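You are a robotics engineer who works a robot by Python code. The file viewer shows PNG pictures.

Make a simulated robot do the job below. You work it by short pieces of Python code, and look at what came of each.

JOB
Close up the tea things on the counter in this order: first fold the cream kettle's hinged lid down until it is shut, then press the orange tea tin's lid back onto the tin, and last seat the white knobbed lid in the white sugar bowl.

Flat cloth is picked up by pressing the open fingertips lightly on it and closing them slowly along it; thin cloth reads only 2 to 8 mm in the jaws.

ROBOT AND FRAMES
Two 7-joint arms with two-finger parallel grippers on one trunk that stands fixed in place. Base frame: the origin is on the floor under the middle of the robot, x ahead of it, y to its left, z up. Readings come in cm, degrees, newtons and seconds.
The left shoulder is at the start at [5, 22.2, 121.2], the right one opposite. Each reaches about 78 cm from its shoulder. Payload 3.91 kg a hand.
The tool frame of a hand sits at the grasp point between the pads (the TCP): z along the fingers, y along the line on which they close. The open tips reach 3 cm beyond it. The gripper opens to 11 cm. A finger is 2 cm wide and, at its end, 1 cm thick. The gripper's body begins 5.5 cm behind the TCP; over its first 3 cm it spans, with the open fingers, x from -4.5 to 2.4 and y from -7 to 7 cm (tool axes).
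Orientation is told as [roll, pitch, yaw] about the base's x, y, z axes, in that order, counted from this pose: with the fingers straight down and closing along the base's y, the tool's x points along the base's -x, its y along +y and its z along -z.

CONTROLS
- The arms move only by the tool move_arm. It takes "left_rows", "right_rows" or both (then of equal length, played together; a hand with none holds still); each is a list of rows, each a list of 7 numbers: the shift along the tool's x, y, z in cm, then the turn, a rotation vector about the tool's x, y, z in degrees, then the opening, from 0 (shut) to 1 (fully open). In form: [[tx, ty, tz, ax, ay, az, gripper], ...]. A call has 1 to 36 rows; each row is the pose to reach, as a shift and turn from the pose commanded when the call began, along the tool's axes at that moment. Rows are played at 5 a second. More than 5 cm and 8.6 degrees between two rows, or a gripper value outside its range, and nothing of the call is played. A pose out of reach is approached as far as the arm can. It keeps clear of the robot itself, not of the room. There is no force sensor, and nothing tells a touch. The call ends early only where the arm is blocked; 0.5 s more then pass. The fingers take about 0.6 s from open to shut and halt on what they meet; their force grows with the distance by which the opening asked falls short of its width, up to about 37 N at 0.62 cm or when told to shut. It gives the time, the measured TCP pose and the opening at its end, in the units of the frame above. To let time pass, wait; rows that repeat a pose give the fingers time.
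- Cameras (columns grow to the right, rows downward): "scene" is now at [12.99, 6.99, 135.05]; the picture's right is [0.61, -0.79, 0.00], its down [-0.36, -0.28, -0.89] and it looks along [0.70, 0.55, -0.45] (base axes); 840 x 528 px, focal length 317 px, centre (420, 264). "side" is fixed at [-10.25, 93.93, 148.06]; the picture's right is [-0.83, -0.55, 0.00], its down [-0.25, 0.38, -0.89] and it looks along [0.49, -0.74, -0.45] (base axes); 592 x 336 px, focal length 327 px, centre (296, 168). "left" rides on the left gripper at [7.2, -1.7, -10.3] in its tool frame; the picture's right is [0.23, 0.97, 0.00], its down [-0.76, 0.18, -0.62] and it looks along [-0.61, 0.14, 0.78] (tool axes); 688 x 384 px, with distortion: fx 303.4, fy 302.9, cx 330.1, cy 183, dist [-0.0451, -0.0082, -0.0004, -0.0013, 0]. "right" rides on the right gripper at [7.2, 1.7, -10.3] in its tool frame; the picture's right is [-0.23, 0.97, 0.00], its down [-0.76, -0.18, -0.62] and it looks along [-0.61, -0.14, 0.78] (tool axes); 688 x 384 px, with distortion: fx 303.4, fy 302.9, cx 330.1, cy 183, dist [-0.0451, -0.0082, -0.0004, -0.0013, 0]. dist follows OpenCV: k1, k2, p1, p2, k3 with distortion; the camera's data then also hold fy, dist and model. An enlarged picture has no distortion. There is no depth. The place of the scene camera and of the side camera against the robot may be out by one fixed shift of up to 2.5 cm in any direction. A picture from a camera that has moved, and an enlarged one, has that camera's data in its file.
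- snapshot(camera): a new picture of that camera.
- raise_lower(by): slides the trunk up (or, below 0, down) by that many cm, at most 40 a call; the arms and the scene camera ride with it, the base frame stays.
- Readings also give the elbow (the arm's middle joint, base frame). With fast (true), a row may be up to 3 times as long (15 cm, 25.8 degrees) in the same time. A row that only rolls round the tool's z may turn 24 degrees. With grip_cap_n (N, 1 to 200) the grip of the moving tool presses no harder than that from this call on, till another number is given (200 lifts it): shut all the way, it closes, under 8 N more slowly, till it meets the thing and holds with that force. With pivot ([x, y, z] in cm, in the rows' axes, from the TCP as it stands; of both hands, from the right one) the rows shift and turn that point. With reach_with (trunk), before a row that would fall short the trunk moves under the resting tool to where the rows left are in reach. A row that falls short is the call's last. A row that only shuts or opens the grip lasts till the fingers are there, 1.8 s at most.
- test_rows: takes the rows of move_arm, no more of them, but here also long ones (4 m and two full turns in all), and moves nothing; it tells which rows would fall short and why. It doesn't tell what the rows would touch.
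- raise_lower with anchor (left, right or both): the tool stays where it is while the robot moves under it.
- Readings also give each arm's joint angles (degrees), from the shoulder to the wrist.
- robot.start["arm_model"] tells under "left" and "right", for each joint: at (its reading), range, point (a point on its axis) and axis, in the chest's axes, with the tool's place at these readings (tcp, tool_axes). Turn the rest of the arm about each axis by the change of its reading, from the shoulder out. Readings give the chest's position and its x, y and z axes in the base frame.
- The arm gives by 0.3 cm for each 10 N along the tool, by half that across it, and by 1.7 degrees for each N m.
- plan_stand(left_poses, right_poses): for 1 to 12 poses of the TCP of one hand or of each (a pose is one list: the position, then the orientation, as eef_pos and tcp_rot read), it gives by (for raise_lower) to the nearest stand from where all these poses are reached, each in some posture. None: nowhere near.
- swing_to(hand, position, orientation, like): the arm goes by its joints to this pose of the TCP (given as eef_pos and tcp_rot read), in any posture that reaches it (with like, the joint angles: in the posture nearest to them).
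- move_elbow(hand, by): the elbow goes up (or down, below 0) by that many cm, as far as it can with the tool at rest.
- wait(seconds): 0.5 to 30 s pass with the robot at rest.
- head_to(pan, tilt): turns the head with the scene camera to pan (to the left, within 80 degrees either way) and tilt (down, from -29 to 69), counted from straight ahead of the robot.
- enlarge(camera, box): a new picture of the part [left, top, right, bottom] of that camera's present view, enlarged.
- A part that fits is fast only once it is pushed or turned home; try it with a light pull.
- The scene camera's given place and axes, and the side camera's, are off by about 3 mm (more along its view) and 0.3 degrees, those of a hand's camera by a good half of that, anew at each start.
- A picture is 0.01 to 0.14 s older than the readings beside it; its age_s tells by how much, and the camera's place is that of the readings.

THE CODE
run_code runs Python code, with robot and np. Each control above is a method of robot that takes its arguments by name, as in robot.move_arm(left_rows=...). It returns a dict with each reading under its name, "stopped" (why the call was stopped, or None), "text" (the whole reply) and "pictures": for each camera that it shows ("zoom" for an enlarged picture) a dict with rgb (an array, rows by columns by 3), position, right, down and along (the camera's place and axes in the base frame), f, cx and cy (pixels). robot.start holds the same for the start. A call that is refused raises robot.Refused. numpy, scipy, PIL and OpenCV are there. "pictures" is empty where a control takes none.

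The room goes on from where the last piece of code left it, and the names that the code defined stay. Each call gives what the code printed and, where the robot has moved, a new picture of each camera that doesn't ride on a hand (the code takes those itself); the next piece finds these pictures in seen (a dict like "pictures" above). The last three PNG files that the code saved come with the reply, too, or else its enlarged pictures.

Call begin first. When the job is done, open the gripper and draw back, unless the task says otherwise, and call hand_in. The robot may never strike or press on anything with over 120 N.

Request:
begin()

```text
The code runs in /workdir/runs/start0.
time_s: 0.0
left_eef_pos: [19.61, 27.93, 127.16]
left_tcp_rot: [0.0, 0.0, -0.2]
left_grip_width: 11.02
left_joint angles: [24.7, 122.9, 24.5, 127.5, -32.5, 104.7, -134.6]
left_elbow: [-0.46, 46.94, 137.27]
right_eef_pos: [27.91, 0.36, 138.31]
right_tcp_rot: [0.1, 0.0, 0.0]
right_grip_width: 10.98
right_joint angles: [159.0, 8.5, -106.7, 77.1, 156.9, -103.6, 66.4]
right_elbow: [16.17, -24.76, 148.57]
trunk travel left (down, up): [-45.4, 2.9]
chest position: [-0.02, -0.13, 121.12]
chest axes: [[1.0, 0.0, 0.0], [0.0, 1.0, 0.0], [0.0, 0.0, 1.0]]
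head pan, tilt: [37.9, 26.9]
at 0 s; pictures: scene, side
```

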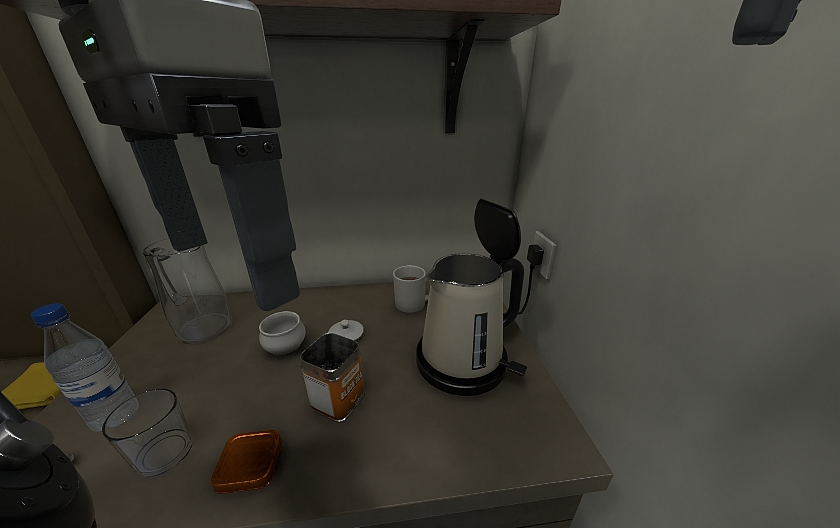

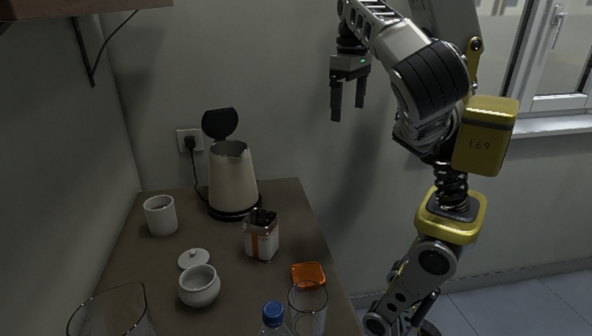

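```python
import json
from PIL import Image
print({k:(v if k not in('pictures','text') else None) for k,v in robot.start.items()})
for k,p in robot.start['pictures'].items():
    print(k,{a:b for a,b in p.items() if a!='rgb'})
def save(p,name):
    Image.fromarray(p['rgb']).save(name)
r=robot.enlarge(camera='scene',box=[380,180,580,410]); save(r['pictures']['zoom'],'a.png'); Z1=r['pictures']['zoom']
print({a:b for a,b in Z1.items() if a!='rgb'},Z1['rgb'].shape)
r=robot.enlarge(camera='scene',box=[190,290,410,500]); save(r['pictures']['zoom'],'b.png'); Z2=r['pictures']['zoom']
r=robot.enlarge(camera='side',box=[130,90,350,320]); save(r['pictures']['zoom'],'c.png'); Z3=r['pictures']['zoom']
```

```text
{'stopped': None, 'text': None, 'time_s': 0.0, 'left_eef_pos': [19.61, 27.93, 127.16], 'left_tcp_rot': [0.0, 0.0, -0.2], 'left_grip_width': 11.02, 'left_joint angles': [24.7, 122.9, 24.5, 127.5, -32.5, 104.7, -134.6], 'left_elbow': [-0.46, 46.94, 137.27], 'right_eef_pos': [27.91, 0.36, 138.31], 'right_tcp_rot': [0.1, 0.0, 0.0], 'right_grip_width': 10.98, 'right_joint angles': [159.0, 8.5, -106.7, 77.1, 156.9, -103.6, 66.4], 'right_elbow': [16.17, -24.76, 148.57], 'trunk travel left (down, up)': [-45.4, 2.9], 'chest position': [-0.02, -0.13, 121.12], 'chest axes': [[1.0, 0.0, 0.0], [0.0, 1.0, 0.0], [0.0, 0.0, 1.0]], 'head pan, tilt': [37.9, 26.9], 'pictures': None, 'arm_model': {'left': {'at': [24.72, 122.91, 24.51, 127.5, -32.53, 104.65, -134.58], 'range': [[-66.0, 170.0], [-23.0, 147.0], [-147.0, 147.0], [2.0, 144.0], [-164.0, 164.0], [-115.0, 115.0], [-172.0, 172.0]], 'point': [[5.0, 15.78, 0.0], [5.0, 22.22, 0.0], [2.97, 29.72, 4.41], [-0.4, 46.76, 16.08], [6.32, 41.46, 20.04], [19.61, 27.95, 24.98], [19.61, 27.95, 19.48]], 'axis': [[0.0, -1.0, 0.0], [0.9084, 0.0, 0.4182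], [0.2272, -0.8395, -0.4935], [0.6962, 0.4944, -0.5204], [-0.6785, 0.6899, -0.2524], [0.713, 0.7012, -0.0002], [0.0006, -0.0003, 1.0]], 'slides': [False, False, False, False, False, False, False], 'tcp': [19.6, 27.95, 5.98], 'tool_axes': [[-1.0, 0.0011, 0.0006], [0.0011, 1.0, 0.0003], [-0.0006, 0.0003, -1.0]]}, 'right': {'at': [159.03, 8.49, -106.66, 77.06, 156.86, -103.56, 66.41], 'range': [[-66.0, 170.0], [-23.0, 147.0], [-147.0, 147.0], [2.0, 144.0], [-164.0, 164.0], [-115.0, 115.0], [-172.0, 172.0]], 'point': [[5.0, -15.78, 0.0], [5.0, -22.22, 0.0], [8.16, -23.54, 8.25], [16.17, -24.72, 27.54], [20.31, -17.23, 31.5], [27.94, 0.21, 36.11], [27.94, 0.21, 30.61]], 'axis': [[0.0, -1.0, 0.0], [0.9338, 0.0, -0.3579], [0.354, -0.1477, 0.9235], [-0.8794, 0.2836, 0.3824], [0.3896, 0.8904, 0.2355], [0.9162, -0.4007, -0.0005], [-0.0001, 0.0011, -1.0]], 'slides': [False, False, False, False, False, False, False], 'tcp': [27.94, 0.23, 17.11], 'tool_axes': [[-1.0, 0.0005, 0.0001], [0.0005, 1.0, 0.0011], [-0.0001, 0.0011, -1.0]]}}}
scene {'position': array([ 12.99,   6.99, 135.05]), 'right': array([ 0.614 , -0.7893,  0.    ]), 'down': array([-0.3571, -0.2777, -0.8918]), 'along': array([ 0.7039,  0.5476, -0.4524]), 'f': 317.4, 'cx': 420.0, 'cy': 264.0, 'age_s': 0.121}
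right {'position': array([ 20.53,   1.8 , 148.67]), 'right': array([2.277e-01, 9.737e-01, 8.000e-04]), 'down': array([ 0.7625, -0.1789,  0.6219]), 'along': array([ 0.6056, -0.141 , -0.7832]), 'f': 303.4, 'cx': 330.1, 'cy': 183.0, 'fy': 302.9, 'dist': array([-0.0451, -0.0082, -0.0004, -0.0013,  0.    ]), 'model': 'radial', 'age_s': 0.126}
left {'position': array([ 12.22,  26.36, 137.55]), 'right': array([-2.262e-01,  9.741e-01,  1.000e-04]), 'down': array([0.762 , 0.1768, 0.6229]), 'along': array([ 0.6068,  0.1411, -0.7823]), 'f': 303.4, 'cx': 330.1, 'cy': 183.0, 'fy': 302.9, 'dist': array([-0.0451, -0.0082, -0.0004, -0.0013,  0.    ]), 'model': 'radial', 'age_s': 0.123}
side {'position': array([-10.25,  93.93, 148.06]), 'right': array([-0.832 , -0.5548,  0.    ]), 'down': array([-0.2518,  0.3777, -0.891 ]), 'along': array([ 0.4944, -0.7413, -0.4539]), 'f': 327.3, 'cx': 296.0, 'cy': 168.0, 'age_s': 0.133}
{'position': array([ 12.99,   6.99, 135.05]), 'right': array([ 0.614 , -0.7893,  0.    ]), 'down': array([-0.3571, -0.2777, -0.8918]), 'along': array([ 0.7039,  0.5476, -0.4524]), 'f': 728.6, 'cx': 282.3, 'cy': 192.8, 'age_s': 0.121} (528, 840, 3)
at 0 s; pictures: a.png, b.png, c.png
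```

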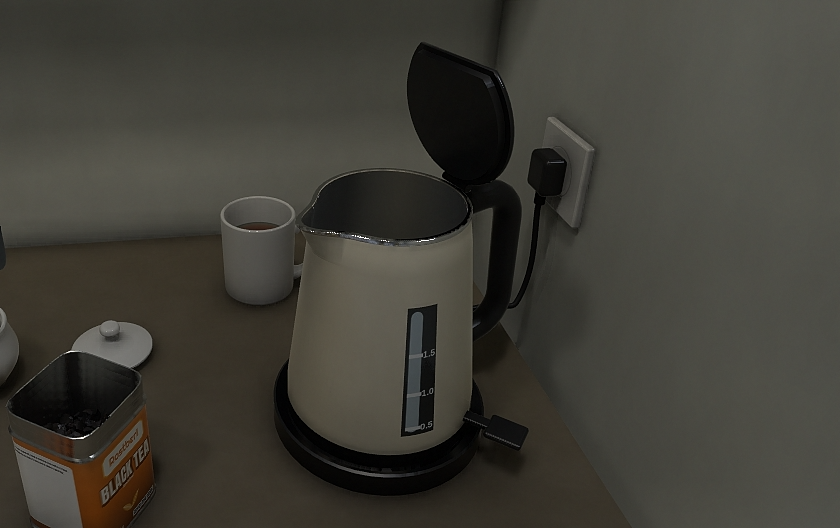

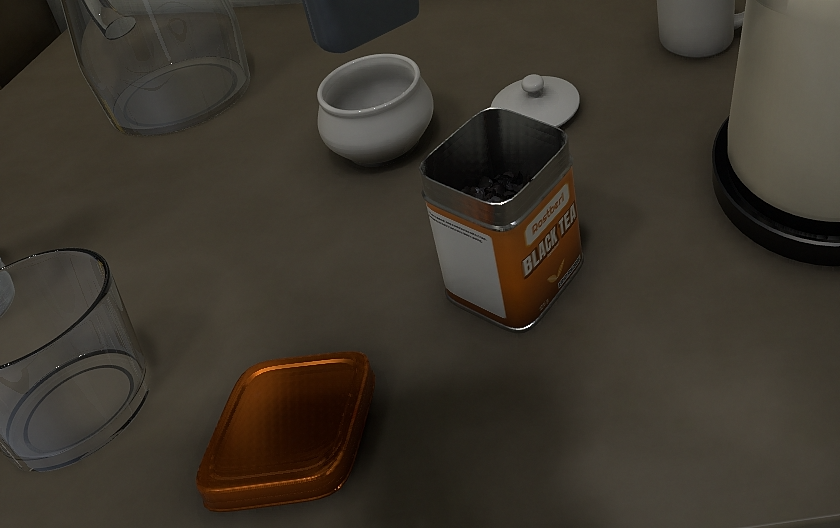

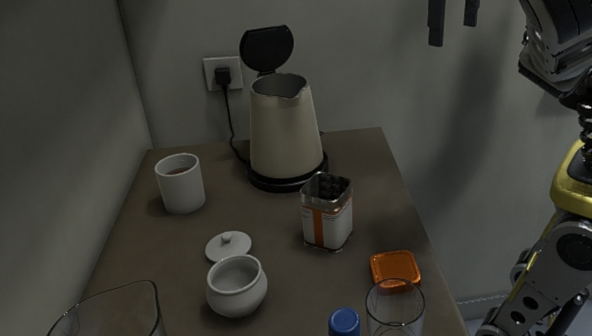

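```python
import cv2
from scipy.spatial.transform import Rotation as Rot
np.set_printoptions(precision=2,suppress=True)
def ray(p,u,v):
    if 'dist' in p and p.get('dist') is not None:
        K=np.array([[p['f'],0,p['cx']],[0,p.get('fy',p['f']),p['cy']],[0,0,1]])
        x,y=cv2.undistortPoints(np.array([[[u,v]]],float),K,np.array(p['dist'],float))[0,0]
    else:
        x=(u-p['cx'])/p['f'];y=(v-p['cy'])/p['f']
    d=x*np.array(p['right'])+y*np.array(p['down'])+np.array(p['along'])
    return np.array(p['position'],float),d/np.linalg.norm(d)
def onz(p,u,v,z):
    o,d=ray(p,u,v);return o+d*(z-o[2])/d[2]
def tri(*obs):
    A=np.zeros((3,3));b=np.zeros(3);rs=[]
    for p,u,v in obs:
        o,d=ray(p,u,v);M=np.eye(3)-np.outer(d,d);A+=M;b+=M@o;rs.append((o,M))
    x=np.linalg.solve(A,b)
    return x,[round(float(np.linalg.norm(M@(x-o))),2) for o,M in rs]
def proj(p,X):
    X=np.atleast_2d(np.array(X,float))-p['position']
    c=np.stack([X@p['right'],X@p['down'],X@p['along']],1)
    x=c[:,0]/c[:,2];y=c[:,1]/c[:,2]
    if p.get('dist') is not None:
        k1,k2,p1,p2,k3=p['dist'];r2=x*x+y*y;g=1+k1*r2+k2*r2*r2+k3*r2**3
        x,y=x*g+2*p1*x*y+p2*(r2+2*x*x),y*g+p1*(r2+2*y*y)+2*p2*x*y
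    return np.stack([p['cx']+p['f']*x,p['cy']+p.get('fy',p['f'])*y],1)
R0=np.array([[-1,0,0],[0,1,0],[0,0,-1.]])
def rpy2R(r): return Rot.from_euler('xyz',r,degrees=True).as_matrix()@R0
def R2rpy(R): return Rot.from_matrix(R@R0.T).as_euler('xyz',degrees=True)
S0=robot.start['pictures']
for k in('left','right'): save(S0[k],k+'.png')
sc,sd=S0['scene'],S0['side']
print('knob',tri((Z2,533,82),(Z3,228,237)))
print('counter corner front right',tri((sc,612,475),(sd,298,177)))
print('tin lid',tri((Z2,290,420),(Z3,395,268)))
print('bowl rim c',tri((Z2,368,82),(Z3,234,274)))
print('tin rim c',tri((Z2,495,153),(Z3,326,187)))
print('spout',tri((Z1,299,226),(Z3,292,98)))
print('lid top',tri((Z1,460,57),(Z3,265,28)))
print('hinge',tri((Z1,466,185),(Z3,267,73)))
print('mug',tri((Z1,258,213),(Z3,178,165)))
```

```text
knob (array([47.33, 54.89, 91.51]), [0.33, 0.33])
counter corner front right (array([50.38,  1.85, 88.15]), [0.16, 0.16])
tin lid (array([19.96, 43.63, 89.77]), [0.06, 0.06])
bowl rim c (array([36.74, 62.14, 94.73]), [0.13, 0.13])
tin rim c (array([34.92, 42.49, 99.43]), [0.13, 0.13])
spout (array([ 49.56,  33.96, 109.25]), [0.09, 0.09])
lid top (array([ 61.04,  28.28, 119.86]), [0.24, 0.24])
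hinge (array([ 62.94,  27.38, 109.23]), [0.15, 0.15])
mug (array([64.91, 50.8 , 97.84]), [0.35, 0.35])
at 0 s; pictures: left.png, right.png
```

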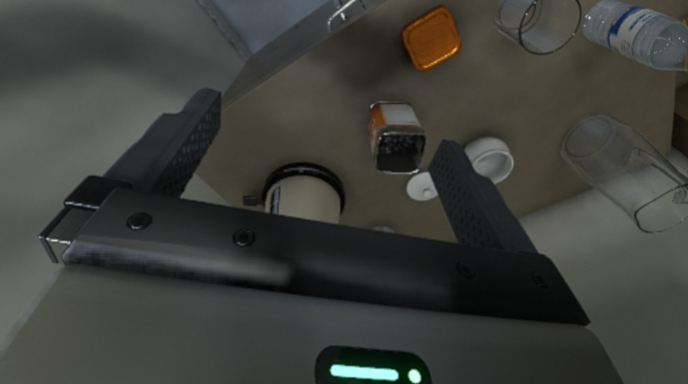

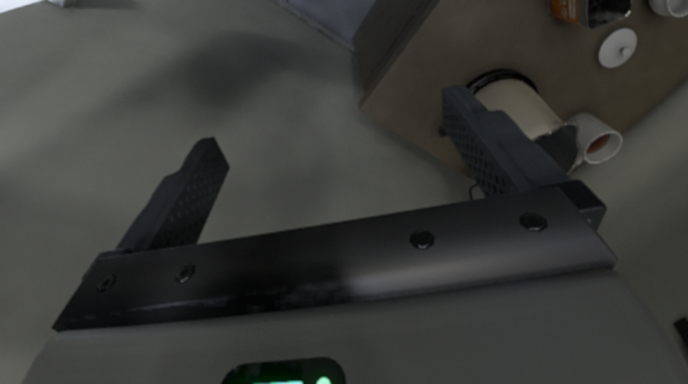

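```python
zc=88.3
for n,uv in dict(fr=(612,475),f2=(300,511),r2=(520,335),b1=(235,292),b2=(385,283),bl=(160,302)).items(): print(n,onz(sc,*uv,zc))
for n,uv in dict(fr=(298,177),br=(141,192),b=(95,290),f=(350,300)).items(): print('side',n,onz(sd,*uv,zc))
print('shelf corner',tri((sc,559,13),(sd,173,6)))
print('bracket bottom',tri((sc,450,132),(sd,92,87)))
print('plug',tri((sc,535,255),(sd,190,142)))
r=robot.enlarge(camera='side',box=[170,95,280,225]); save(r['pictures']['zoom'],'c.png'); Z4=r['pictures']['zoom']
r=robot.enlarge(camera='scene',box=[420,190,550,300]); save(r['pictures']['zoom'],'a.png'); Z5=r['pictures']['zoom']
```

```text
fr [50.47  1.87 88.3 ]
f2 [20.9  32.68 88.3 ]
r2 [71.61 23.97 88.3 ]
b1 [40.68 93.54 88.3 ]
b2 [69.82 64.11 88.3 ]
bl [ 26.22 104.05  88.3 ]
side fr [50.01  2.2  88.3 ]
side br [89.87 42.04 88.3 ]
side b [59.05 74.18 88.3 ]
side f [ 8.53 43.92 88.3 ]
shelf corner (array([ 75.1 ,  27.9 , 147.21]), [0.35, 0.35])
bracket bottom (array([ 82.25,  51.85, 128.42]), [0.43, 0.43])
plug (array([ 79.59,  26.19, 104.41]), [0.24, 0.24])
at 0 s; pictures: c.png, a.png
```

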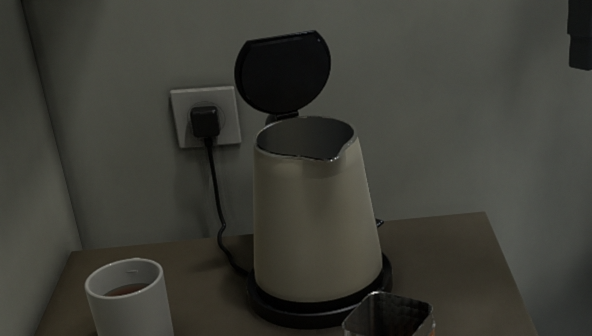

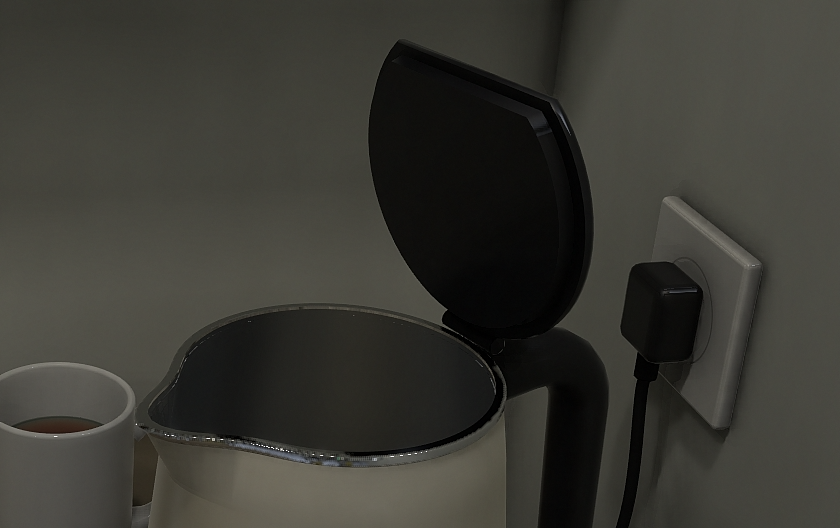

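```python
A=tri((Z5,401,41),(Z4,245,41));B=tri((Z5,556,98),(Z4,317,31));print(A,B)
print('hinge ends',tri((Z5,444,318),(Z4,267,119)),tri((Z5,497,347),(Z4,298,114)))
print('spout',tri((Z5,138,425),(Z4,334,161)))
from scipy.optimize import least_squares
rim5=[(190,340),(230,316),(300,304),(370,310),(440,328),(490,362),(505,392),(490,425),(440,450),(370,462),(300,455)]
rim4=[(256,143),(263,130),(285,120),(315,116),(340,121),(356,134),(350,146),(268,153),(295,159)]
def fitc(obs,x0,fixz=None):
    def f(x):
        z=x[2] if fixz is None else fixz
        out=[]
        for p,pts in obs:
            for uv in pts:
                q=onz(p,*uv,z);out.append(np.hypot(*(q[:2]-x[:2]))-x[3])
        return np.array(out)
    s=least_squares(f,x0);return s.x,np.abs(s.fun).max()
print(fitc([(Z5,rim5),(Z4,rim4)],[57,30,109,6]))
r=robot.head_to(pan=35,tilt=0); print(r['text']); 
r=robot.snapshot(camera='scene'); save(r['pictures']['scene'],'a.png'); SH=r['pictures']['scene']
r=robot.head_to(pan=38,tilt=35)
```

```text
(array([ 62.55,  32.1 , 120.01]), [0.18, 0.18]) (array([ 58.77,  24.61, 120.08]), [0.33, 0.33])
hinge ends (array([ 63.37,  29.59, 109.42]), [0.04, 0.04]) (array([ 61.34,  26.52, 109.69]), [0.24, 0.24])
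spout (array([ 48.92,  33.76, 109.43]), [0.24, 0.24])
(array([ 56.31,  30.67, 109.35,   5.99]), np.float64(0.7616718808820995))
time_s: 1.3
left_eef_pos: [19.61, 27.93, 127.16]
left_tcp_rot: [0.0, 0.0, -0.2]
left_grip_width: 11.02
left_joint angles: [24.7, 122.9, 24.5, 127.5, -32.5, 104.7, -134.6]
left_elbow: [-0.46, 46.94, 137.27]
right_eef_pos: [27.91, 0.36, 138.31]
right_tcp_rot: [0.1, 0.0, 0.0]
right_grip_width: 10.98
right_joint angles: [159.0, 8.5, -106.7, 77.1, 156.9, -103.6, 66.4]
right_elbow: [16.17, -24.76, 148.57]
trunk travel left (down, up): [-45.4, 2.9]
chest position: [-0.02, -0.13, 121.12]
chest axes: [[1.0, 0.0, 0.0], [0.0, 1.0, 0.0], [0.0, 0.0, 1.0]]
head pan, tilt: [34.9, 0.0]
at 3 s; pictures: scene, side, a.png
```

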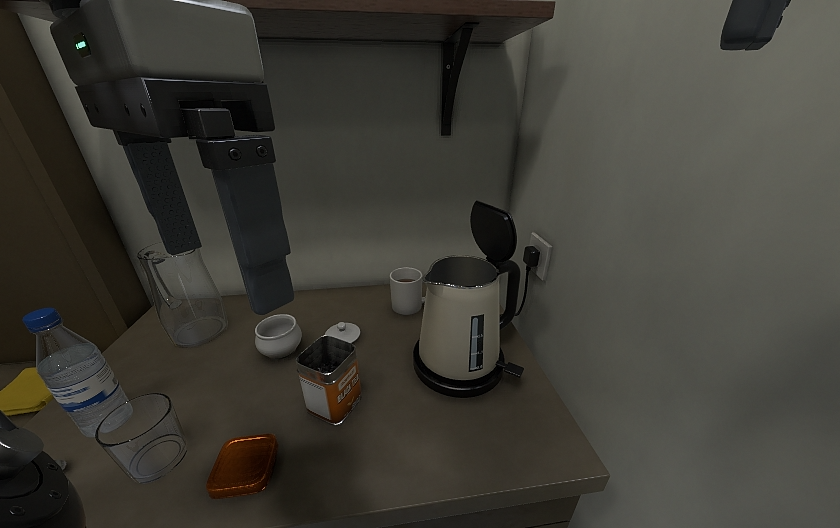

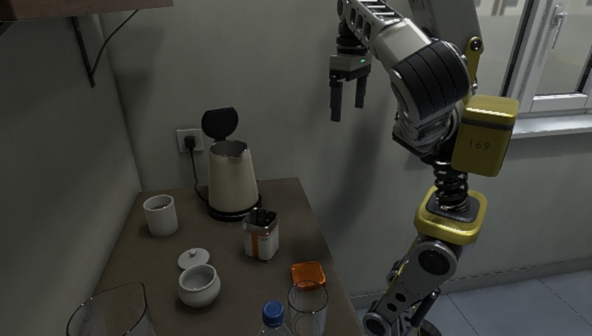

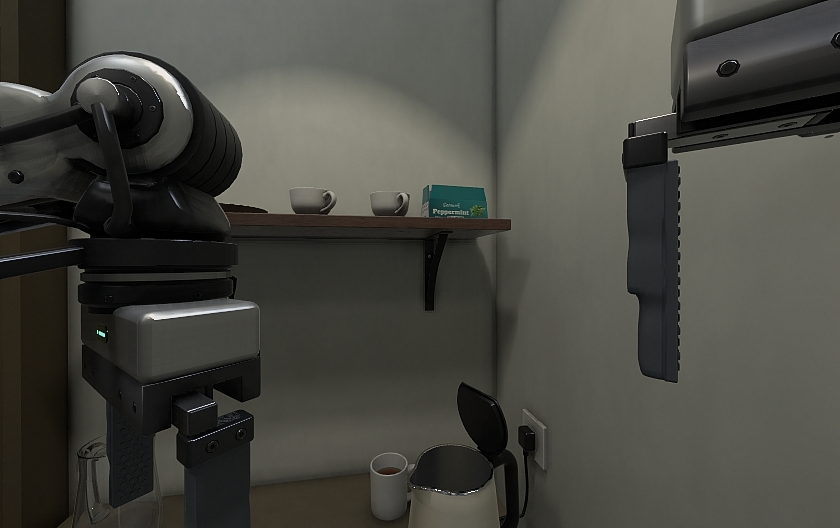

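```python
print(r['text'][-120:])
from scipy.spatial.transform import Slerp
CMD={h:[np.array(robot.start[h+'_eef_pos'],float),rpy2R(robot.start[h+'_tcp_rot']),1.0] for h in('left','right')}
LAST=r
def mkrows(h,way,step=2.5,ang=6):
    p0,Rs,g0=CMD[h];rows=[];pp,Rp,gp=p0,Rs,g0
    for w in way:
        p,R,g=w[:3]
        p=pp if p is None else np.array(p,float);R=Rp if R is None else R;g=gp if g is None else g
        rv=Rot.from_matrix(Rp.T@R).as_rotvec()
        n=max(1,int(np.ceil(np.linalg.norm(p-pp)/step-1e-6)),int(np.ceil(np.degrees(np.linalg.norm(rv))/ang-1e-6)))
        if len(w)>3:n=max(n,w[3])
        for i in range(1,n+1):
            t=i/n;q=pp+(p-pp)*t;Q=Rp@Rot.from_rotvec(rv*t).as_matrix()
            rows.append([*map(float,Rs.T@(q-p0)),*map(float,np.degrees(Rot.from_matrix(Rs.T@Q).as_rotvec())),float(gp+(g-gp)*t)])
        pp,Rp,gp=p,R,g
    return rows,[pp,Rp,gp]
def rep(r,h='left'):
    p=np.array(r[h+'_eef_pos']);R=rpy2R(r[h+'_tcp_rot'])
    print('t',r['time_s'],h,p,r[h+'_tcp_rot'],'grip',r[h+'_grip_width'],'err',p-CMD[h][0],np.degrees(Rot.from_matrix(R@CMD[h][1].T).as_rotvec()),'elb',r[h+'_elbow'],'J',r[h+'_joint angles'],'stopped',r['stopped'])
def sync(h,r):
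    CMD[h][0]=np.array(r[h+'_eef_pos'],float);CMD[h][1]=rpy2R(r[h+'_tcp_rot'])
def move(way,h='left',step=2.5,ang=6,**kw):
    global LAST
    rows,end=mkrows(h,way,step,ang)
    assert len(rows)<=36,len(rows)
    r=robot.move_arm(**{h+'_rows':rows},**kw);LAST=r
    CMD[h]=end;rep(r,h)
    if r['stopped']: print(r['text'])
    return r
def test(way,h='left',step=5,ang=8):
    rows,end=mkrows(h,way,step,ang)
    print(robot.test_rows(**{h+'_rows':rows})['text'])
def snap(c='left',name=None):
    p=robot.snapshot(camera=c)['pictures'][c]
    if name: save(p,name)
    return p
def zoom(c,box,name=None):
    p=robot.enlarge(camera=c,box=[int(b) for b in box])['pictures']['zoom']
    if name: save(p,name)
    return p
def RR(yaw=0,tilt=0):
    # tilt>0: fingers lean ahead along the yaw direction
    return Rot.from_euler('z',yaw,degrees=True).as_matrix()@Rot.from_euler('y',-tilt,degrees=True).as_matrix()@R0
print(RR(0,30)[:,2])
test([([42,31,130],RR(-10,15),1)])
```

```text
3, 121.12]
chest axes: [[1.0, 0.0, 0.0], [0.0, 1.0, 0.0], [0.0, 0.0, 1.0]]
head pan, tilt: [37.3, 26.6]
cut short: leg 1
[ 0.5   0.   -0.87]
every row is in reach
at 3 s; pictures: scene, side
```

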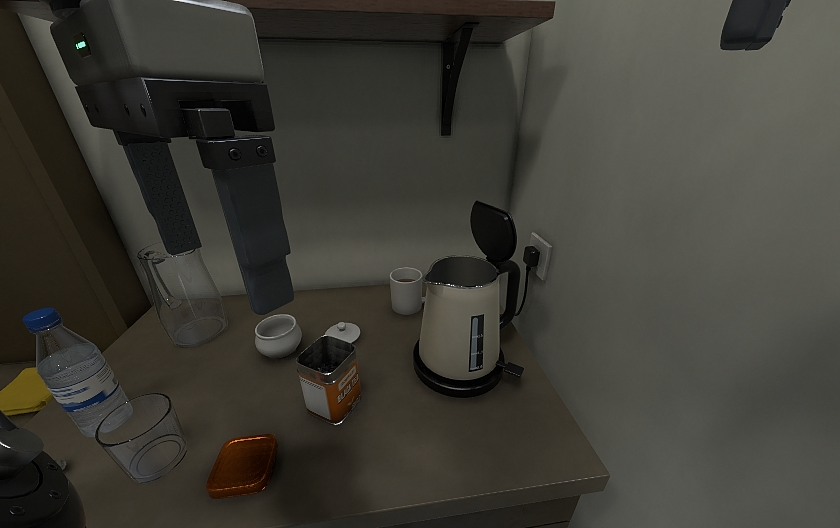

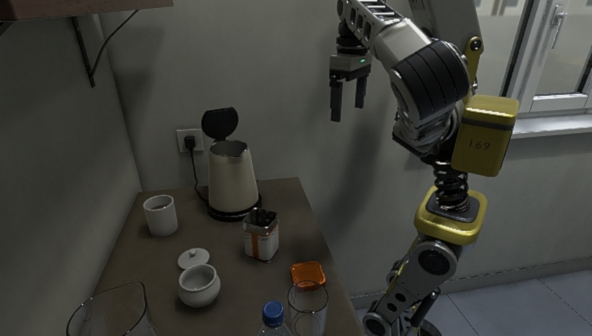

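```python
move([([30,40,124],RR(10,0),1)])
V1=snap('left','a.png')
move([([45,32,129],RR(-15,18),1)])
V2=snap('left','b.png')
```

```text
t 4.5 left [ 30.01  40.19 123.98] [-0.2, 0.3, 10.2] grip 11.02 err [ 0.01  0.19 -0.02] [-0.25  0.26  0.2 ] elb [3.68, 48.65, 134.98] J [14.2, 116.8, 10.0, 107.9, -56.2, 103.9, -148.6] stopped None
t 6.5 left [ 44.95  32.04 129.12] [0.1, -17.8, -14.8] grip 11.02 err [-0.05  0.04  0.12] [0.14 0.17 0.23] elb [13.13, 43.83, 140.12] J [-19.1, 131.5, 38.9, 89.3, -53.5, 83.9, -170.5] stopped None
at 6 s; pictures: scene, side, a.png, b.png
```

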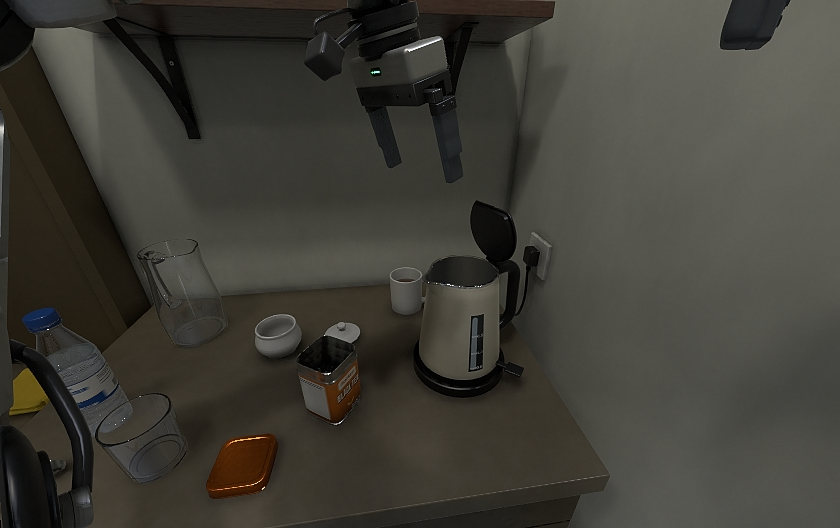

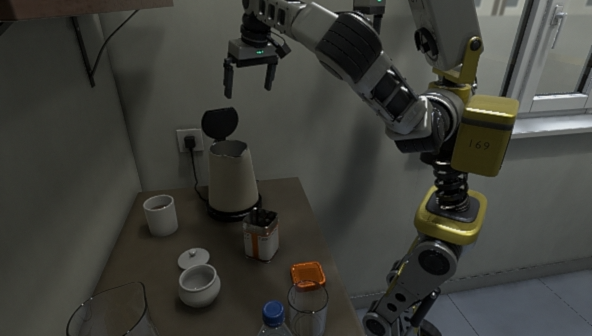

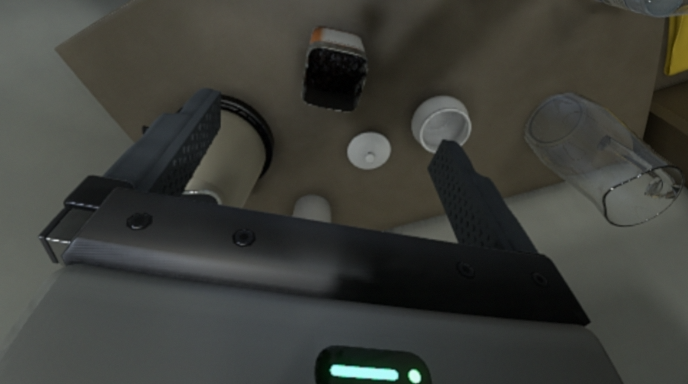

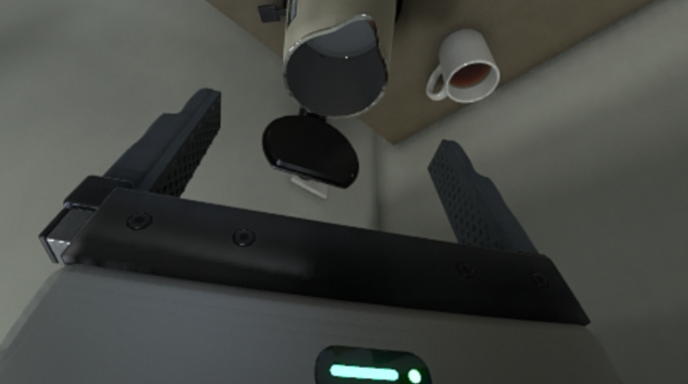

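```python
Z6=zoom('left',[230,0,430,200],'a.png')
print({a:b for a,b in Z6.items() if a!='rgb'})
def crop(p,box,name,s=5,gain=1.0):
    im=Image.fromarray(np.clip(p['rgb']*gain,0,255).astype(np.uint8)).crop(box)
    im.resize((im.width*s,im.height*s),Image.BICUBIC).save(name)
crop(V1,(290,15,490,185),'b.png',4,1.5)
print('knob',tri((V1,370,157),(S0['left'],424,187),(S0['right'],622,49)))
print('corner',tri((V1,55,49),(S0['right'],361,106)))
```

```text
{'position': array([ 34.67,  32.93, 136.67]), 'right': array([ 0.04,  1.  , -0.07]), 'down': array([0.56, 0.04, 0.83]), 'along': array([ 0.83, -0.07, -0.56]), 'f': 565.6, 'cx': 343.7, 'cy': 350.2, 'age_s': 0.123}
knob (array([47.69, 55.65, 87.89]), [0.58, 0.58, 0.29])
corner (array([49.82,  2.15, 86.4 ]), [0.52, 0.52])
at 6 s; pictures: a.png, b.png
```

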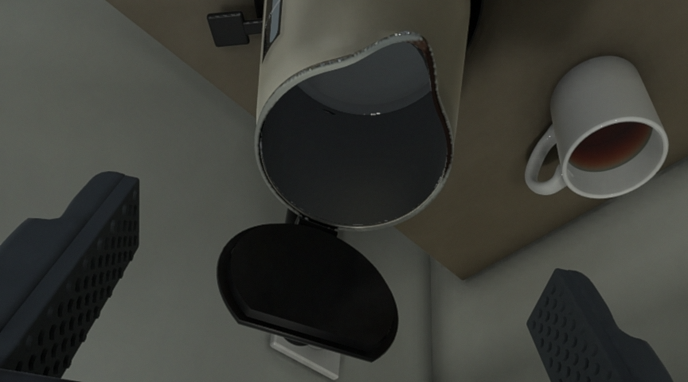

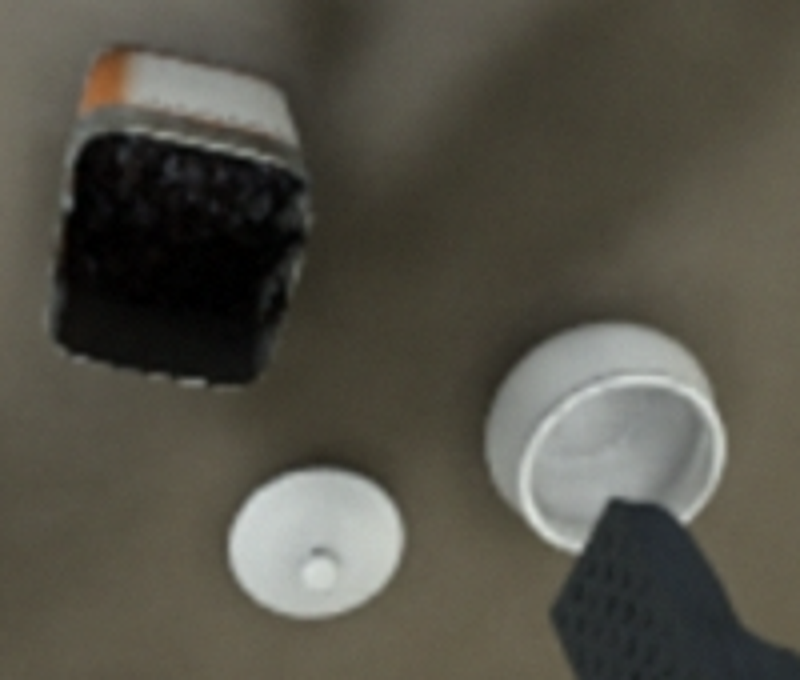

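```python
def toolpt(v,r=None,h='left'):
    r=r or LAST
    return np.array(r[h+'_eef_pos'])+rpy2R(r[h+'_tcp_rot'])@np.array(v,float)
from PIL import ImageDraw
def overlay(p,pts,name,gain=1.0,lines=None,s=1):
    im=Image.fromarray(np.clip(p['rgb']*gain,0,255).astype(np.uint8))
    if s!=1: im=im.resize((im.width*s,im.height*s),Image.BICUBIC)
    d=ImageDraw.Draw(im)
    if pts is not None and len(pts):
        for u,v in proj(p,pts)*s: d.ellipse([u-1.5,v-1.5,u+1.5,v+1.5],fill=(0,255,0))
    for L in lines or []:
        d.line([tuple(x) for x in proj(p,L)*s],fill=(255,0,0))
    im.save(name)
tips=[toolpt([x,y,3]) for x in(-1,1) for y in(-6.5,-5.5,5.5,6.5)]
Za=zoom('scene',[350,90,490,200]);Zb=zoom('side',[205,40,305,110])
overlay(Za,tips,'a.png',1.6);overlay(Zb,tips,'b.png',1.6);overlay(V2,tips,'c.png',1.6,s=2)
```

```text
at 6 s; pictures: a.png, b.png, c.png
```

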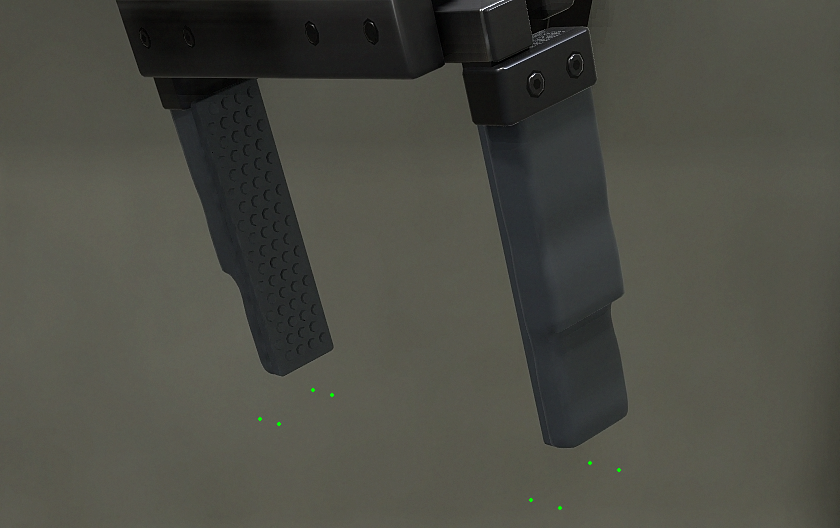

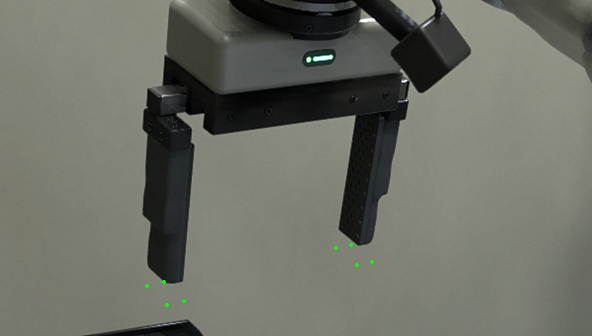

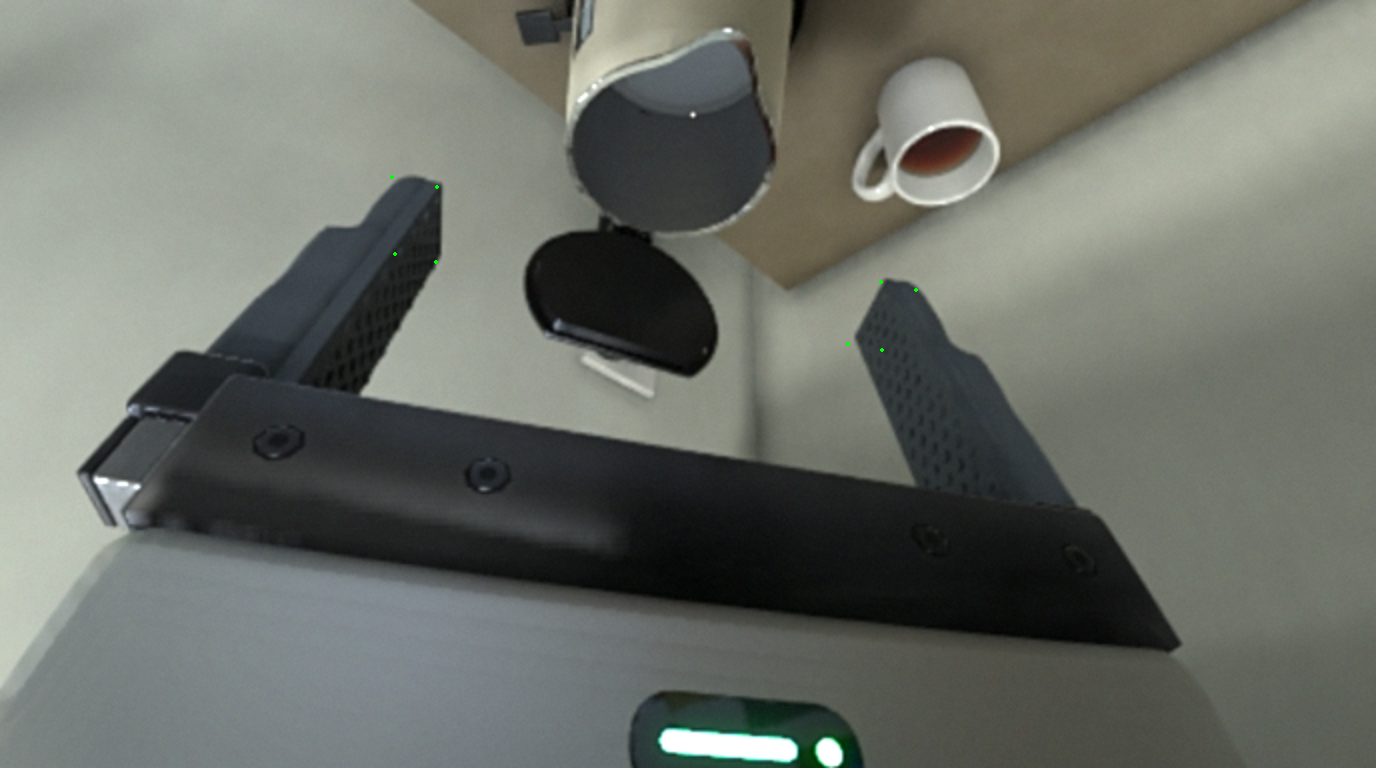

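```python
def shifted(p,s):
    q=dict(p);q['position']=np.array(p['position'])+s;return q
known=[(Za,toolpt([1,5.5,3]),(283,376)),(Za,toolpt([-1,5.5,3]),(333,348)),(Za,toolpt([1,-5.5,3]),(545,444)),
       (Zb,toolpt([1,5.5,3]),(357,246)),(Zb,toolpt([-1,5.5,3]),(340,232)),(Zb,toolpt([1,-5.5,3]),(183,281))]
shared=[([(Z5,401,41),(Z4,245,41)],[(Z6,373,362)]),([(Z5,556,98),(Z4,317,31)],[(Z6,239,323)]),([(Z5,138,425),(Z4,334,161)],[(Z6,420,34)]),
        ([(Z2,533,82),(Z3,228,237)],[(V1,370,157.5),(S0['left'],424,187)]),([(sc,612,475),(sd,298,177)],[(V1,55,49)]),([(Z1,258,213),(Z3,178,165)],[(Z6,615,157)])]
def res(x):
    s1,s2=x[:3],x[3:6];out=[]
    S=lambda p: shifted(p,s1 if p['position'][0]>0 else s2)
    for p,X,uv in known:
        o,d=ray(S(p),*uv);out+=list(np.cross(X-o,d)*2)
    for a,b in shared:
        obs=[(S(p),u,v) for p,u,v in a]+b
        X,_=tri(*obs)
        for p,u,v in obs:
            o,d=ray(p,u,v);out+=list(np.cross(X-o,d))
    out+=list((s1-s2)*0.5)
    return np.array(out)
sol=least_squares(res,np.zeros(6));print(sol.x,np.abs(sol.fun).max())
SH1,SH2=sol.x[:3],sol.x[3:]
def F(p): return shifted(p,SH1 if p['position'][0]>0 else SH2)
for n,(a,b) in zip('A B spout knob corner mug'.split(),shared): print(n,tri(*([(F(p),u,v) for p,u,v in a]+b)))
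print('hinge',tri((F(Z5),444,318),(F(Z4),267,119),(Z6,337,233)),tri((F(Z5),497,347),(F(Z4),298,114),(Z6,294,218)))
rim6=[(256,140),(260,170),(280,200),(350,229),(385,227),(420,208),(445,178),(265,108)]
print(fitc([(F(Z5),rim5[1:]),(F(Z4),rim4[:-1]),(Z6,rim6)],[57,30,109,6]))
```

```text
[ 2.81  2.24 -2.03 10.8  -8.76 -5.2 ] 21.144681163554807
A (array([ 62.19,  32.59, 118.96]), [0.2, 0.16, 0.28])
B (array([ 59.15,  25.65, 118.87]), [0.37, 0.45, 0.63])
spout (array([ 49.26,  34.29, 109.65]), [0.31, 1.11, 0.94])
knob (array([45.84, 52.73, 94.31]), [1.09, 2.66, 1.25, 2.57])
corner (array([50.56,  4.86, 90.2 ]), [0.48, 2.52, 2.1])
mug (array([ 62.62,  49.15, 100.15]), [0.61, 0.75, 0.73])
hinge (array([ 62.4 ,  30.04, 109.4 ]), [0.08, 1.03, 1.02]) (array([ 60.82,  27.31, 109.59]), [0.1, 0.86, 0.94])
(array([ 56.24,  30.65, 109.56,   5.28]), np.float64(1.3251447841119388))
at 6 s; pictures: none, as the robot has not moved
```

```python
known[3:]=[(Zb,toolpt([1,-5.5,3]),(357,246)),(Zb,toolpt([-1,-5.5,3]),(340,232)),(Zb,toolpt([1,5.5,3]),(183,281))]
sol=least_squares(res,np.zeros(6));print(sol.x,np.abs(sol.fun).max())
SH1,SH2=sol.x[:3],sol.x[3:]
for n,(a,b) in zip('A B spout knob corner mug'.split(),shared): print(n,tri(*([(F(p),u,v) for p,u,v in a]+b)))
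print('hinge',tri((F(Z5),444,318),(F(Z4),267,119),(Z6,337,233)),tri((F(Z5),497,347),(F(Z4),298,114),(Z6,294,218)))
print(fitc([(F(Z5),rim5[1:]),(F(Z4),rim4[:-1]),(Z6,rim6)],[57,30,109,6]))
```

```text
[-0.34  0.02 -1.34 -0.15  0.32 -0.94] 0.8566730199517281
A (array([ 62.48,  32.29, 118.74]), [0.07, 0.09, 0.14])
B (array([ 58.8 ,  24.88, 118.83]), [0.19, 0.17, 0.24])
spout (array([ 48.88,  34.  , 108.18]), [0.09, 0.12, 0.17])
knob (array([47.04, 54.89, 89.88]), [0.52, 0.28, 0.41, 1.14])
corner (array([50.27,  2.  , 86.79]), [0.13, 0.19, 0.28])
mug (array([64.73, 51.02, 96.59]), [0.22, 0.07, 0.17])
hinge (array([ 63.02,  29.6 , 108.11]), [0.02, 0.45, 0.47]) (array([ 61.14,  26.63, 108.41]), [0.14, 0.12, 0.22])
(array([ 56.19,  30.56, 108.13,   5.91]), np.float64(0.3036816074758386))
at 6 s; pictures: none, as the robot has not moved
```

```python
H=np.array([62.1,28.1,108.3]);K=np.array([-0.91,0.41,0]);K/=np.linalg.norm(K);UP=np.array([0,0,1.])
Rk=RR(-10,25)
def kp(s,z,R=None):
    R=Rk if R is None else R
    return H+K*s+UP*z-R@np.array([1,0,3.])
def ka(a,r=8.3,R=None): return kp(r*np.cos(np.radians(a)),r*np.sin(np.radians(a)),R)
move([(None,RR(-8,18),0,4)])
way=[(kp(3,15),Rk,0),(kp(-2.2,14),Rk,0),(kp(-2.2,8.2),Rk,0)]+[(ka(a),Rk,0) for a in range(90,0,-15)]
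test(way)
print([w[0] for w in way])
```

```text
t 7.5 left [ 44.81  32.1  129.08] [-0.1, -17.9, -7.7] grip 0.0 err [-0.19  0.1   0.08] [-0.08  0.11  0.27] elb [12.93, 43.57, 140.84] J [-17.9, 132.6, 37.3, 90.1, -54.1, 83.1, -163.2] stopped None
left hand would fall short: row 5, 6 (row 5: joint 1, 2 at its end (1 is at the shoulder); short by 1.6 cm and 0.0 degrees; another posture of the arm reaches the last pose; with reach_with the robot looks for a place from which the rows are in reach)
[array([ 59.01,  29.4 , 126.44]), array([ 63.75,  27.26, 125.44]), array([ 63.75,  27.26, 119.64]), array([ 61.74,  28.16, 119.74]), array([ 59.79,  29.05, 119.46]), array([ 57.96,  29.87, 118.63]), array([ 56.39,  30.57, 117.31]), array([ 55.19,  31.12, 115.59]), array([ 54.43,  31.46, 113.59])]
at 7 s; pictures: scene, side
```

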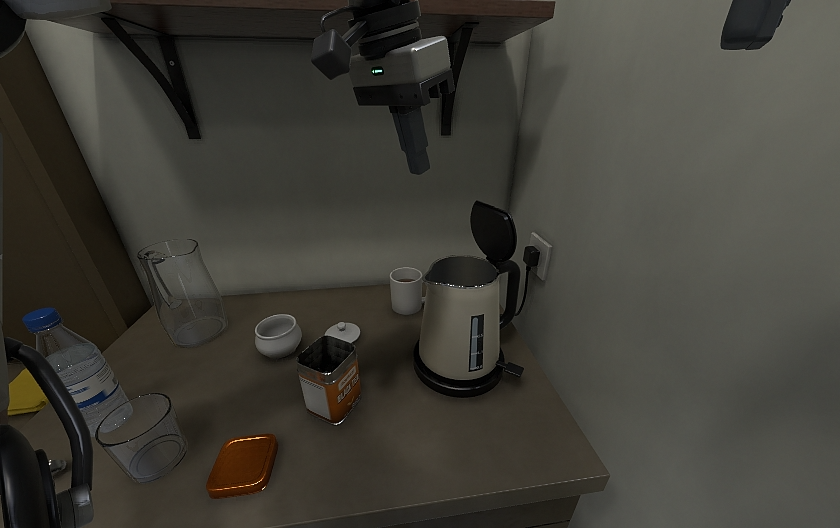

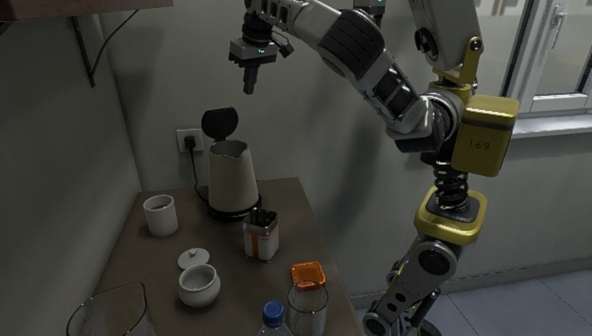

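```python
AM=robot.start['arm_model']
def fk(q,h='left',chest=None):
    m=AM[h];chest=np.array(LAST['chest position']) if chest is None else chest
    R=np.eye(3);t=np.zeros(3);pts=[]
    for i in range(7):
        p=np.array(m['point'][i]);a=np.array(m['axis'][i]);a=a/np.linalg.norm(a)
        pts.append(R@p+t+chest)
        Ri=Rot.from_rotvec(a*np.radians(q[i]-m['at'][i])).as_matrix()
        t=R@(p-Ri@p)+t;R=R@Ri
    return R@np.array(m['tcp'])+t+chest,R@np.array(m['tool_axes']).T,np.array(pts)
p,R,pts=fk(LAST['left_joint angles']);print(p,R2rpy(R),pts[3])
def ik(P,Rt,q0,h='left',ez=None,chest=None):
    lo,hi=np.array(AM[h]['range']).T
    def f(q):
        p,R,pts=fk(q,h,chest)
        return np.r_[p-P,np.degrees(Rot.from_matrix(R@Rt.T).as_rotvec())*0.5,(pts[3][2]-ez)*0.05 if ez else 0,(q-q0)*0.0005]
    s=least_squares(f,np.clip(q0,lo+.1,hi-.1),bounds=(lo,hi))
    return s.x,np.abs(s.fun[:6]).max(),fk(s.x,h,chest)[2][3]
q0=np.array(LAST['left_joint angles'])
for tilt in(25,35):
  Rt=RR(-10,tilt)
  for P in (kp(-2.2,14,Rt),kp(-2.2,8.2,Rt),kp(8.3,1,Rt)):
    for ez in(140,132,126,120):
        q,e,el=ik(P,Rt,q0,ez=ez);print(tilt,P,ez,np.round(q),round(e,2),el)
```

```text
[ 44.97  32.08 129.06] [ -0.18 -17.91  -7.75] [ 13.03  43.31 140.7 ]
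25 [ 63.75  27.26 125.44] 140 [ -66.  147.   88.   53.  -85.   85. -170.] 0.83 [ 28.88  36.76 131.68]
25 [ 63.75  27.26 125.44] 132 [ -66.  147.   88.   53.  -85.   85. -170.] 0.83 [ 28.88  36.76 131.68]
25 [ 63.75  27.26 125.44] 126 [ -66.  147.   88.   53.  -85.   85. -170.] 0.83 [ 28.88  36.76 131.68]
25 [ 63.75  27.26 125.44] 120 [ -66.  147.   88.   53.  -85.   85. -170.] 0.83 [ 28.88  36.76 131.68]
25 [ 63.75  27.26 119.64] 140 [ -63.  147.   68.   57.  -72.   73. -169.] 0.05 [ 28.44  36.88 132.47]
25 [ 63.75  27.26 119.64] 132 [ -64.  147.   70.   56.  -74.   74. -169.] 0.0 [ 28.61  36.94 132.04]
25 [ 63.75  27.26 119.64] 126 [ -66.  146.   75.   56.  -78.   76. -168.] 0.0 [ 28.84  37.17 131.2 ]
25 [ 63.75  27.26 119.64] 120 [ -66.  146.   75.   56.  -78.   76. -168.] 0.01 [ 28.83  37.18 131.2 ]
25 [ 54.18  31.57 112.44] 140 [ -34.  143.   18.   92.  -50.   42. -169.] 0.0 [ 20.17  39.76 139.98]
25 [ 54.18  31.57 112.44] 132 [ -51.  126.   51.   92.  -78.   60. -158.] 0.0 [ 20.33  45.43 132.02]
25 [ 54.18  31.57 112.44] 126 [ -66.  121.   73.   92.  -87.   70. -156.] 0.0 [ 20.92  46.65 127.6 ]
25 [ 54.18  31.57 112.44] 120 [ -66.  121.   73.   92.  -87.   70. -156.] 0.01 [ 20.92  46.65 127.59]
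35 [ 63.22  27.35 125.33] 140 [ -47.  147.   49.   64.  -59.   59. -169.] 0.01 [ 24.9   37.17 137.68]
35 [ 63.22  27.35 125.33] 132 [ -63.  141.   81.   64.  -84.   73. -164.] 0.0 [ 26.92  39.34 132.05]
35 [ 63.22  27.35 125.33] 126 [ -66.  141.   87.   64.  -88.   76. -164.] 0.0 [ 27.35  39.43 130.99]
35 [ 63.22  27.35 125.33] 120 [ -66.  141.   87.   64.  -88.   76. -164.] 0.01 [ 27.34  39.44 130.99]
35 [ 63.22  27.35 119.53] 140 [ -47.  147.   39.   71.  -57.   48. -167.] 0.01 [ 24.88  37.37 137.52]
35 [ 63.22  27.35 119.53] 132 [ -61.  139.   67.   71.  -80.   61. -161.] 0.0 [ 26.04  40.42 132.03]
35 [ 63.22  27.35 119.53] 126 [ -66.  138.   77.   71.  -86.   65. -160.] 0.0 [ 26.51  40.87 130.22]
35 [ 63.22  27.35 119.53] 120 [ -66.  138.   77.   71.  -86.   65. -160.] 0.01 [ 26.5   40.87 130.21]
35 [ 53.64  31.67 112.33] 140 [ -29.  139.   14.  102.  -63.   29. -160.] 0.0 [ 17.92  41.47 139.98]
35 [ 53.64  31.67 112.33] 132 [ -44.  121.   43.  102.  -86.   49. -151.] 0.0 [ 17.68  46.98 132.01]
35 [ 53.64  31.67 112.33] 126 [ -66.  115.   72.  102.  -96.   61. -151.] 0.0 [ 18.23  48.47 126.37]
35 [ 53.64  31.67 112.33] 120 [ -66.  115.   72.  102.  -96.   61. -151.] 0.0 [ 18.23  48.47 126.37]
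at 7 s; pictures: none, as the robot has not moved
```

```python
Rk=RR(-7,35)
way=[(kp(3,14),Rk,0),(kp(-2.2,13.2),Rk,0),(kp(-2.4,8.2),Rk,0)]+[(ka(a),Rk,0) for a in range(90,0,-15)]
test(way)
rows,_=mkrows('left',way,5,8)
if 'every row' in robot.test_rows(left_rows=rows)['text']:
    move(way[:2],step=2,ang=4)
    Za=zoom('scene',[410,130,560,300],'a.png');Zb=zoom('side',[170,60,290,170],'b.png');V=snap('left','c.png')
```

```text
every row is in reach
t 10.1 left [ 63.14  27.47 124.45] [0.1, -34.8, -6.9] grip 0.0 err [-0.07  0.16 -0.08] [0.11 0.19 0.16] elb [25.29, 37.81, 136.75] J [-49.4, 145.6, 53.0, 65.7, -65.6, 60.5, -163.1] stopped None
at 10 s; pictures: scene, side, a.png, b.png, c.png
```

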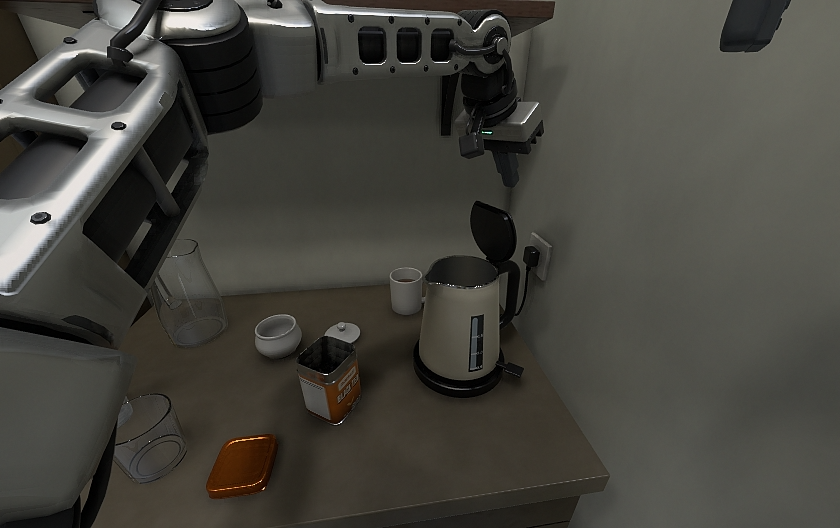

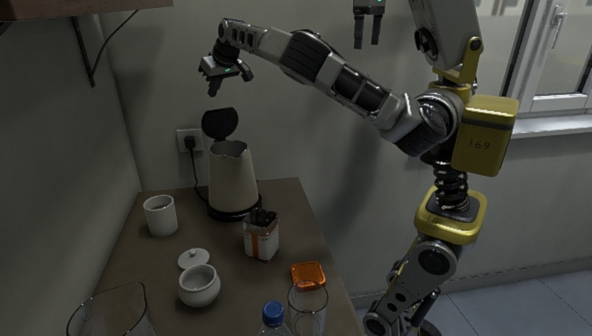

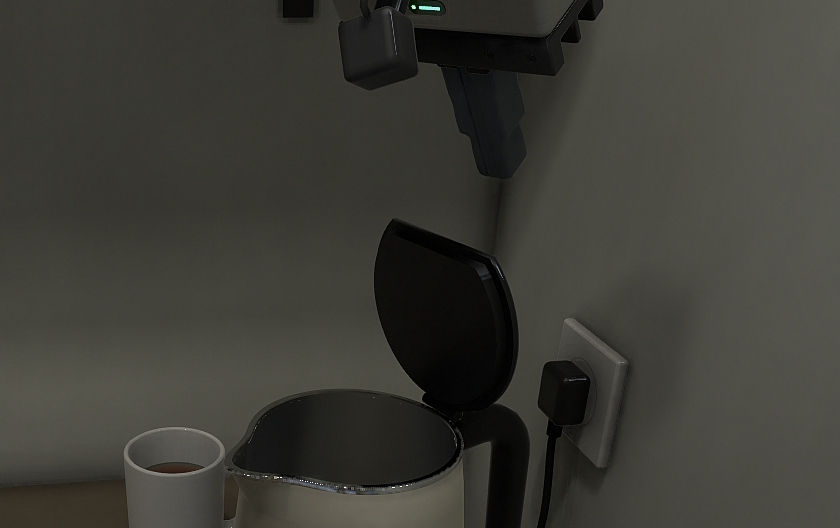

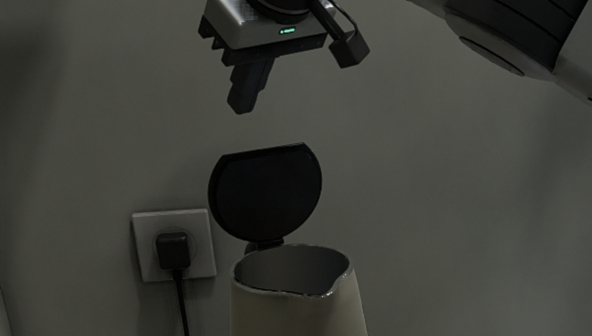

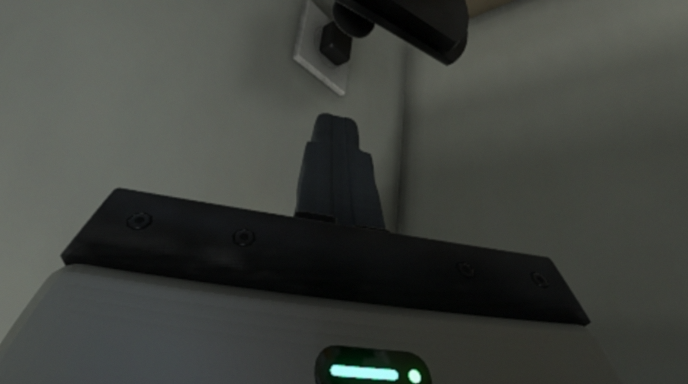

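```python
move([(kp(-2.4,8.4),Rk,0)],step=1.2)
move([(ka(a),Rk,0) for a in range(100,50,-5)],step=1.2)
Za=zoom('scene',[410,150,560,320],'a.png');Zb=zoom('side',[170,70,290,180],'b.png');V=snap('left','c.png')
```

```text
t 11.4 left [ 63.44  27.42 119.62] [0.1, -35.0, -7.0] grip 0.0 err [ 0.05  0.2  -0.11] [ 0.08 -0.01  0.06] elb [25.4, 38.6, 135.58] J [-51.8, 143.9, 50.0, 71.0, -68.4, 53.7, -159.7] stopped None
t 13.8 left [ 56.89  30.21 118.16] [0.1, -35.0, -7.0] grip 0.0 err [0.03 0.04 0.03] [ 0.08 -0.01  0.06] elb [19.85, 43.83, 135.22] J [-42.6, 130.9, 45.1, 91.0, -76.6, 52.7, -152.5] stopped None
at 14 s; pictures: scene, side, a.png, b.png, c.png
```

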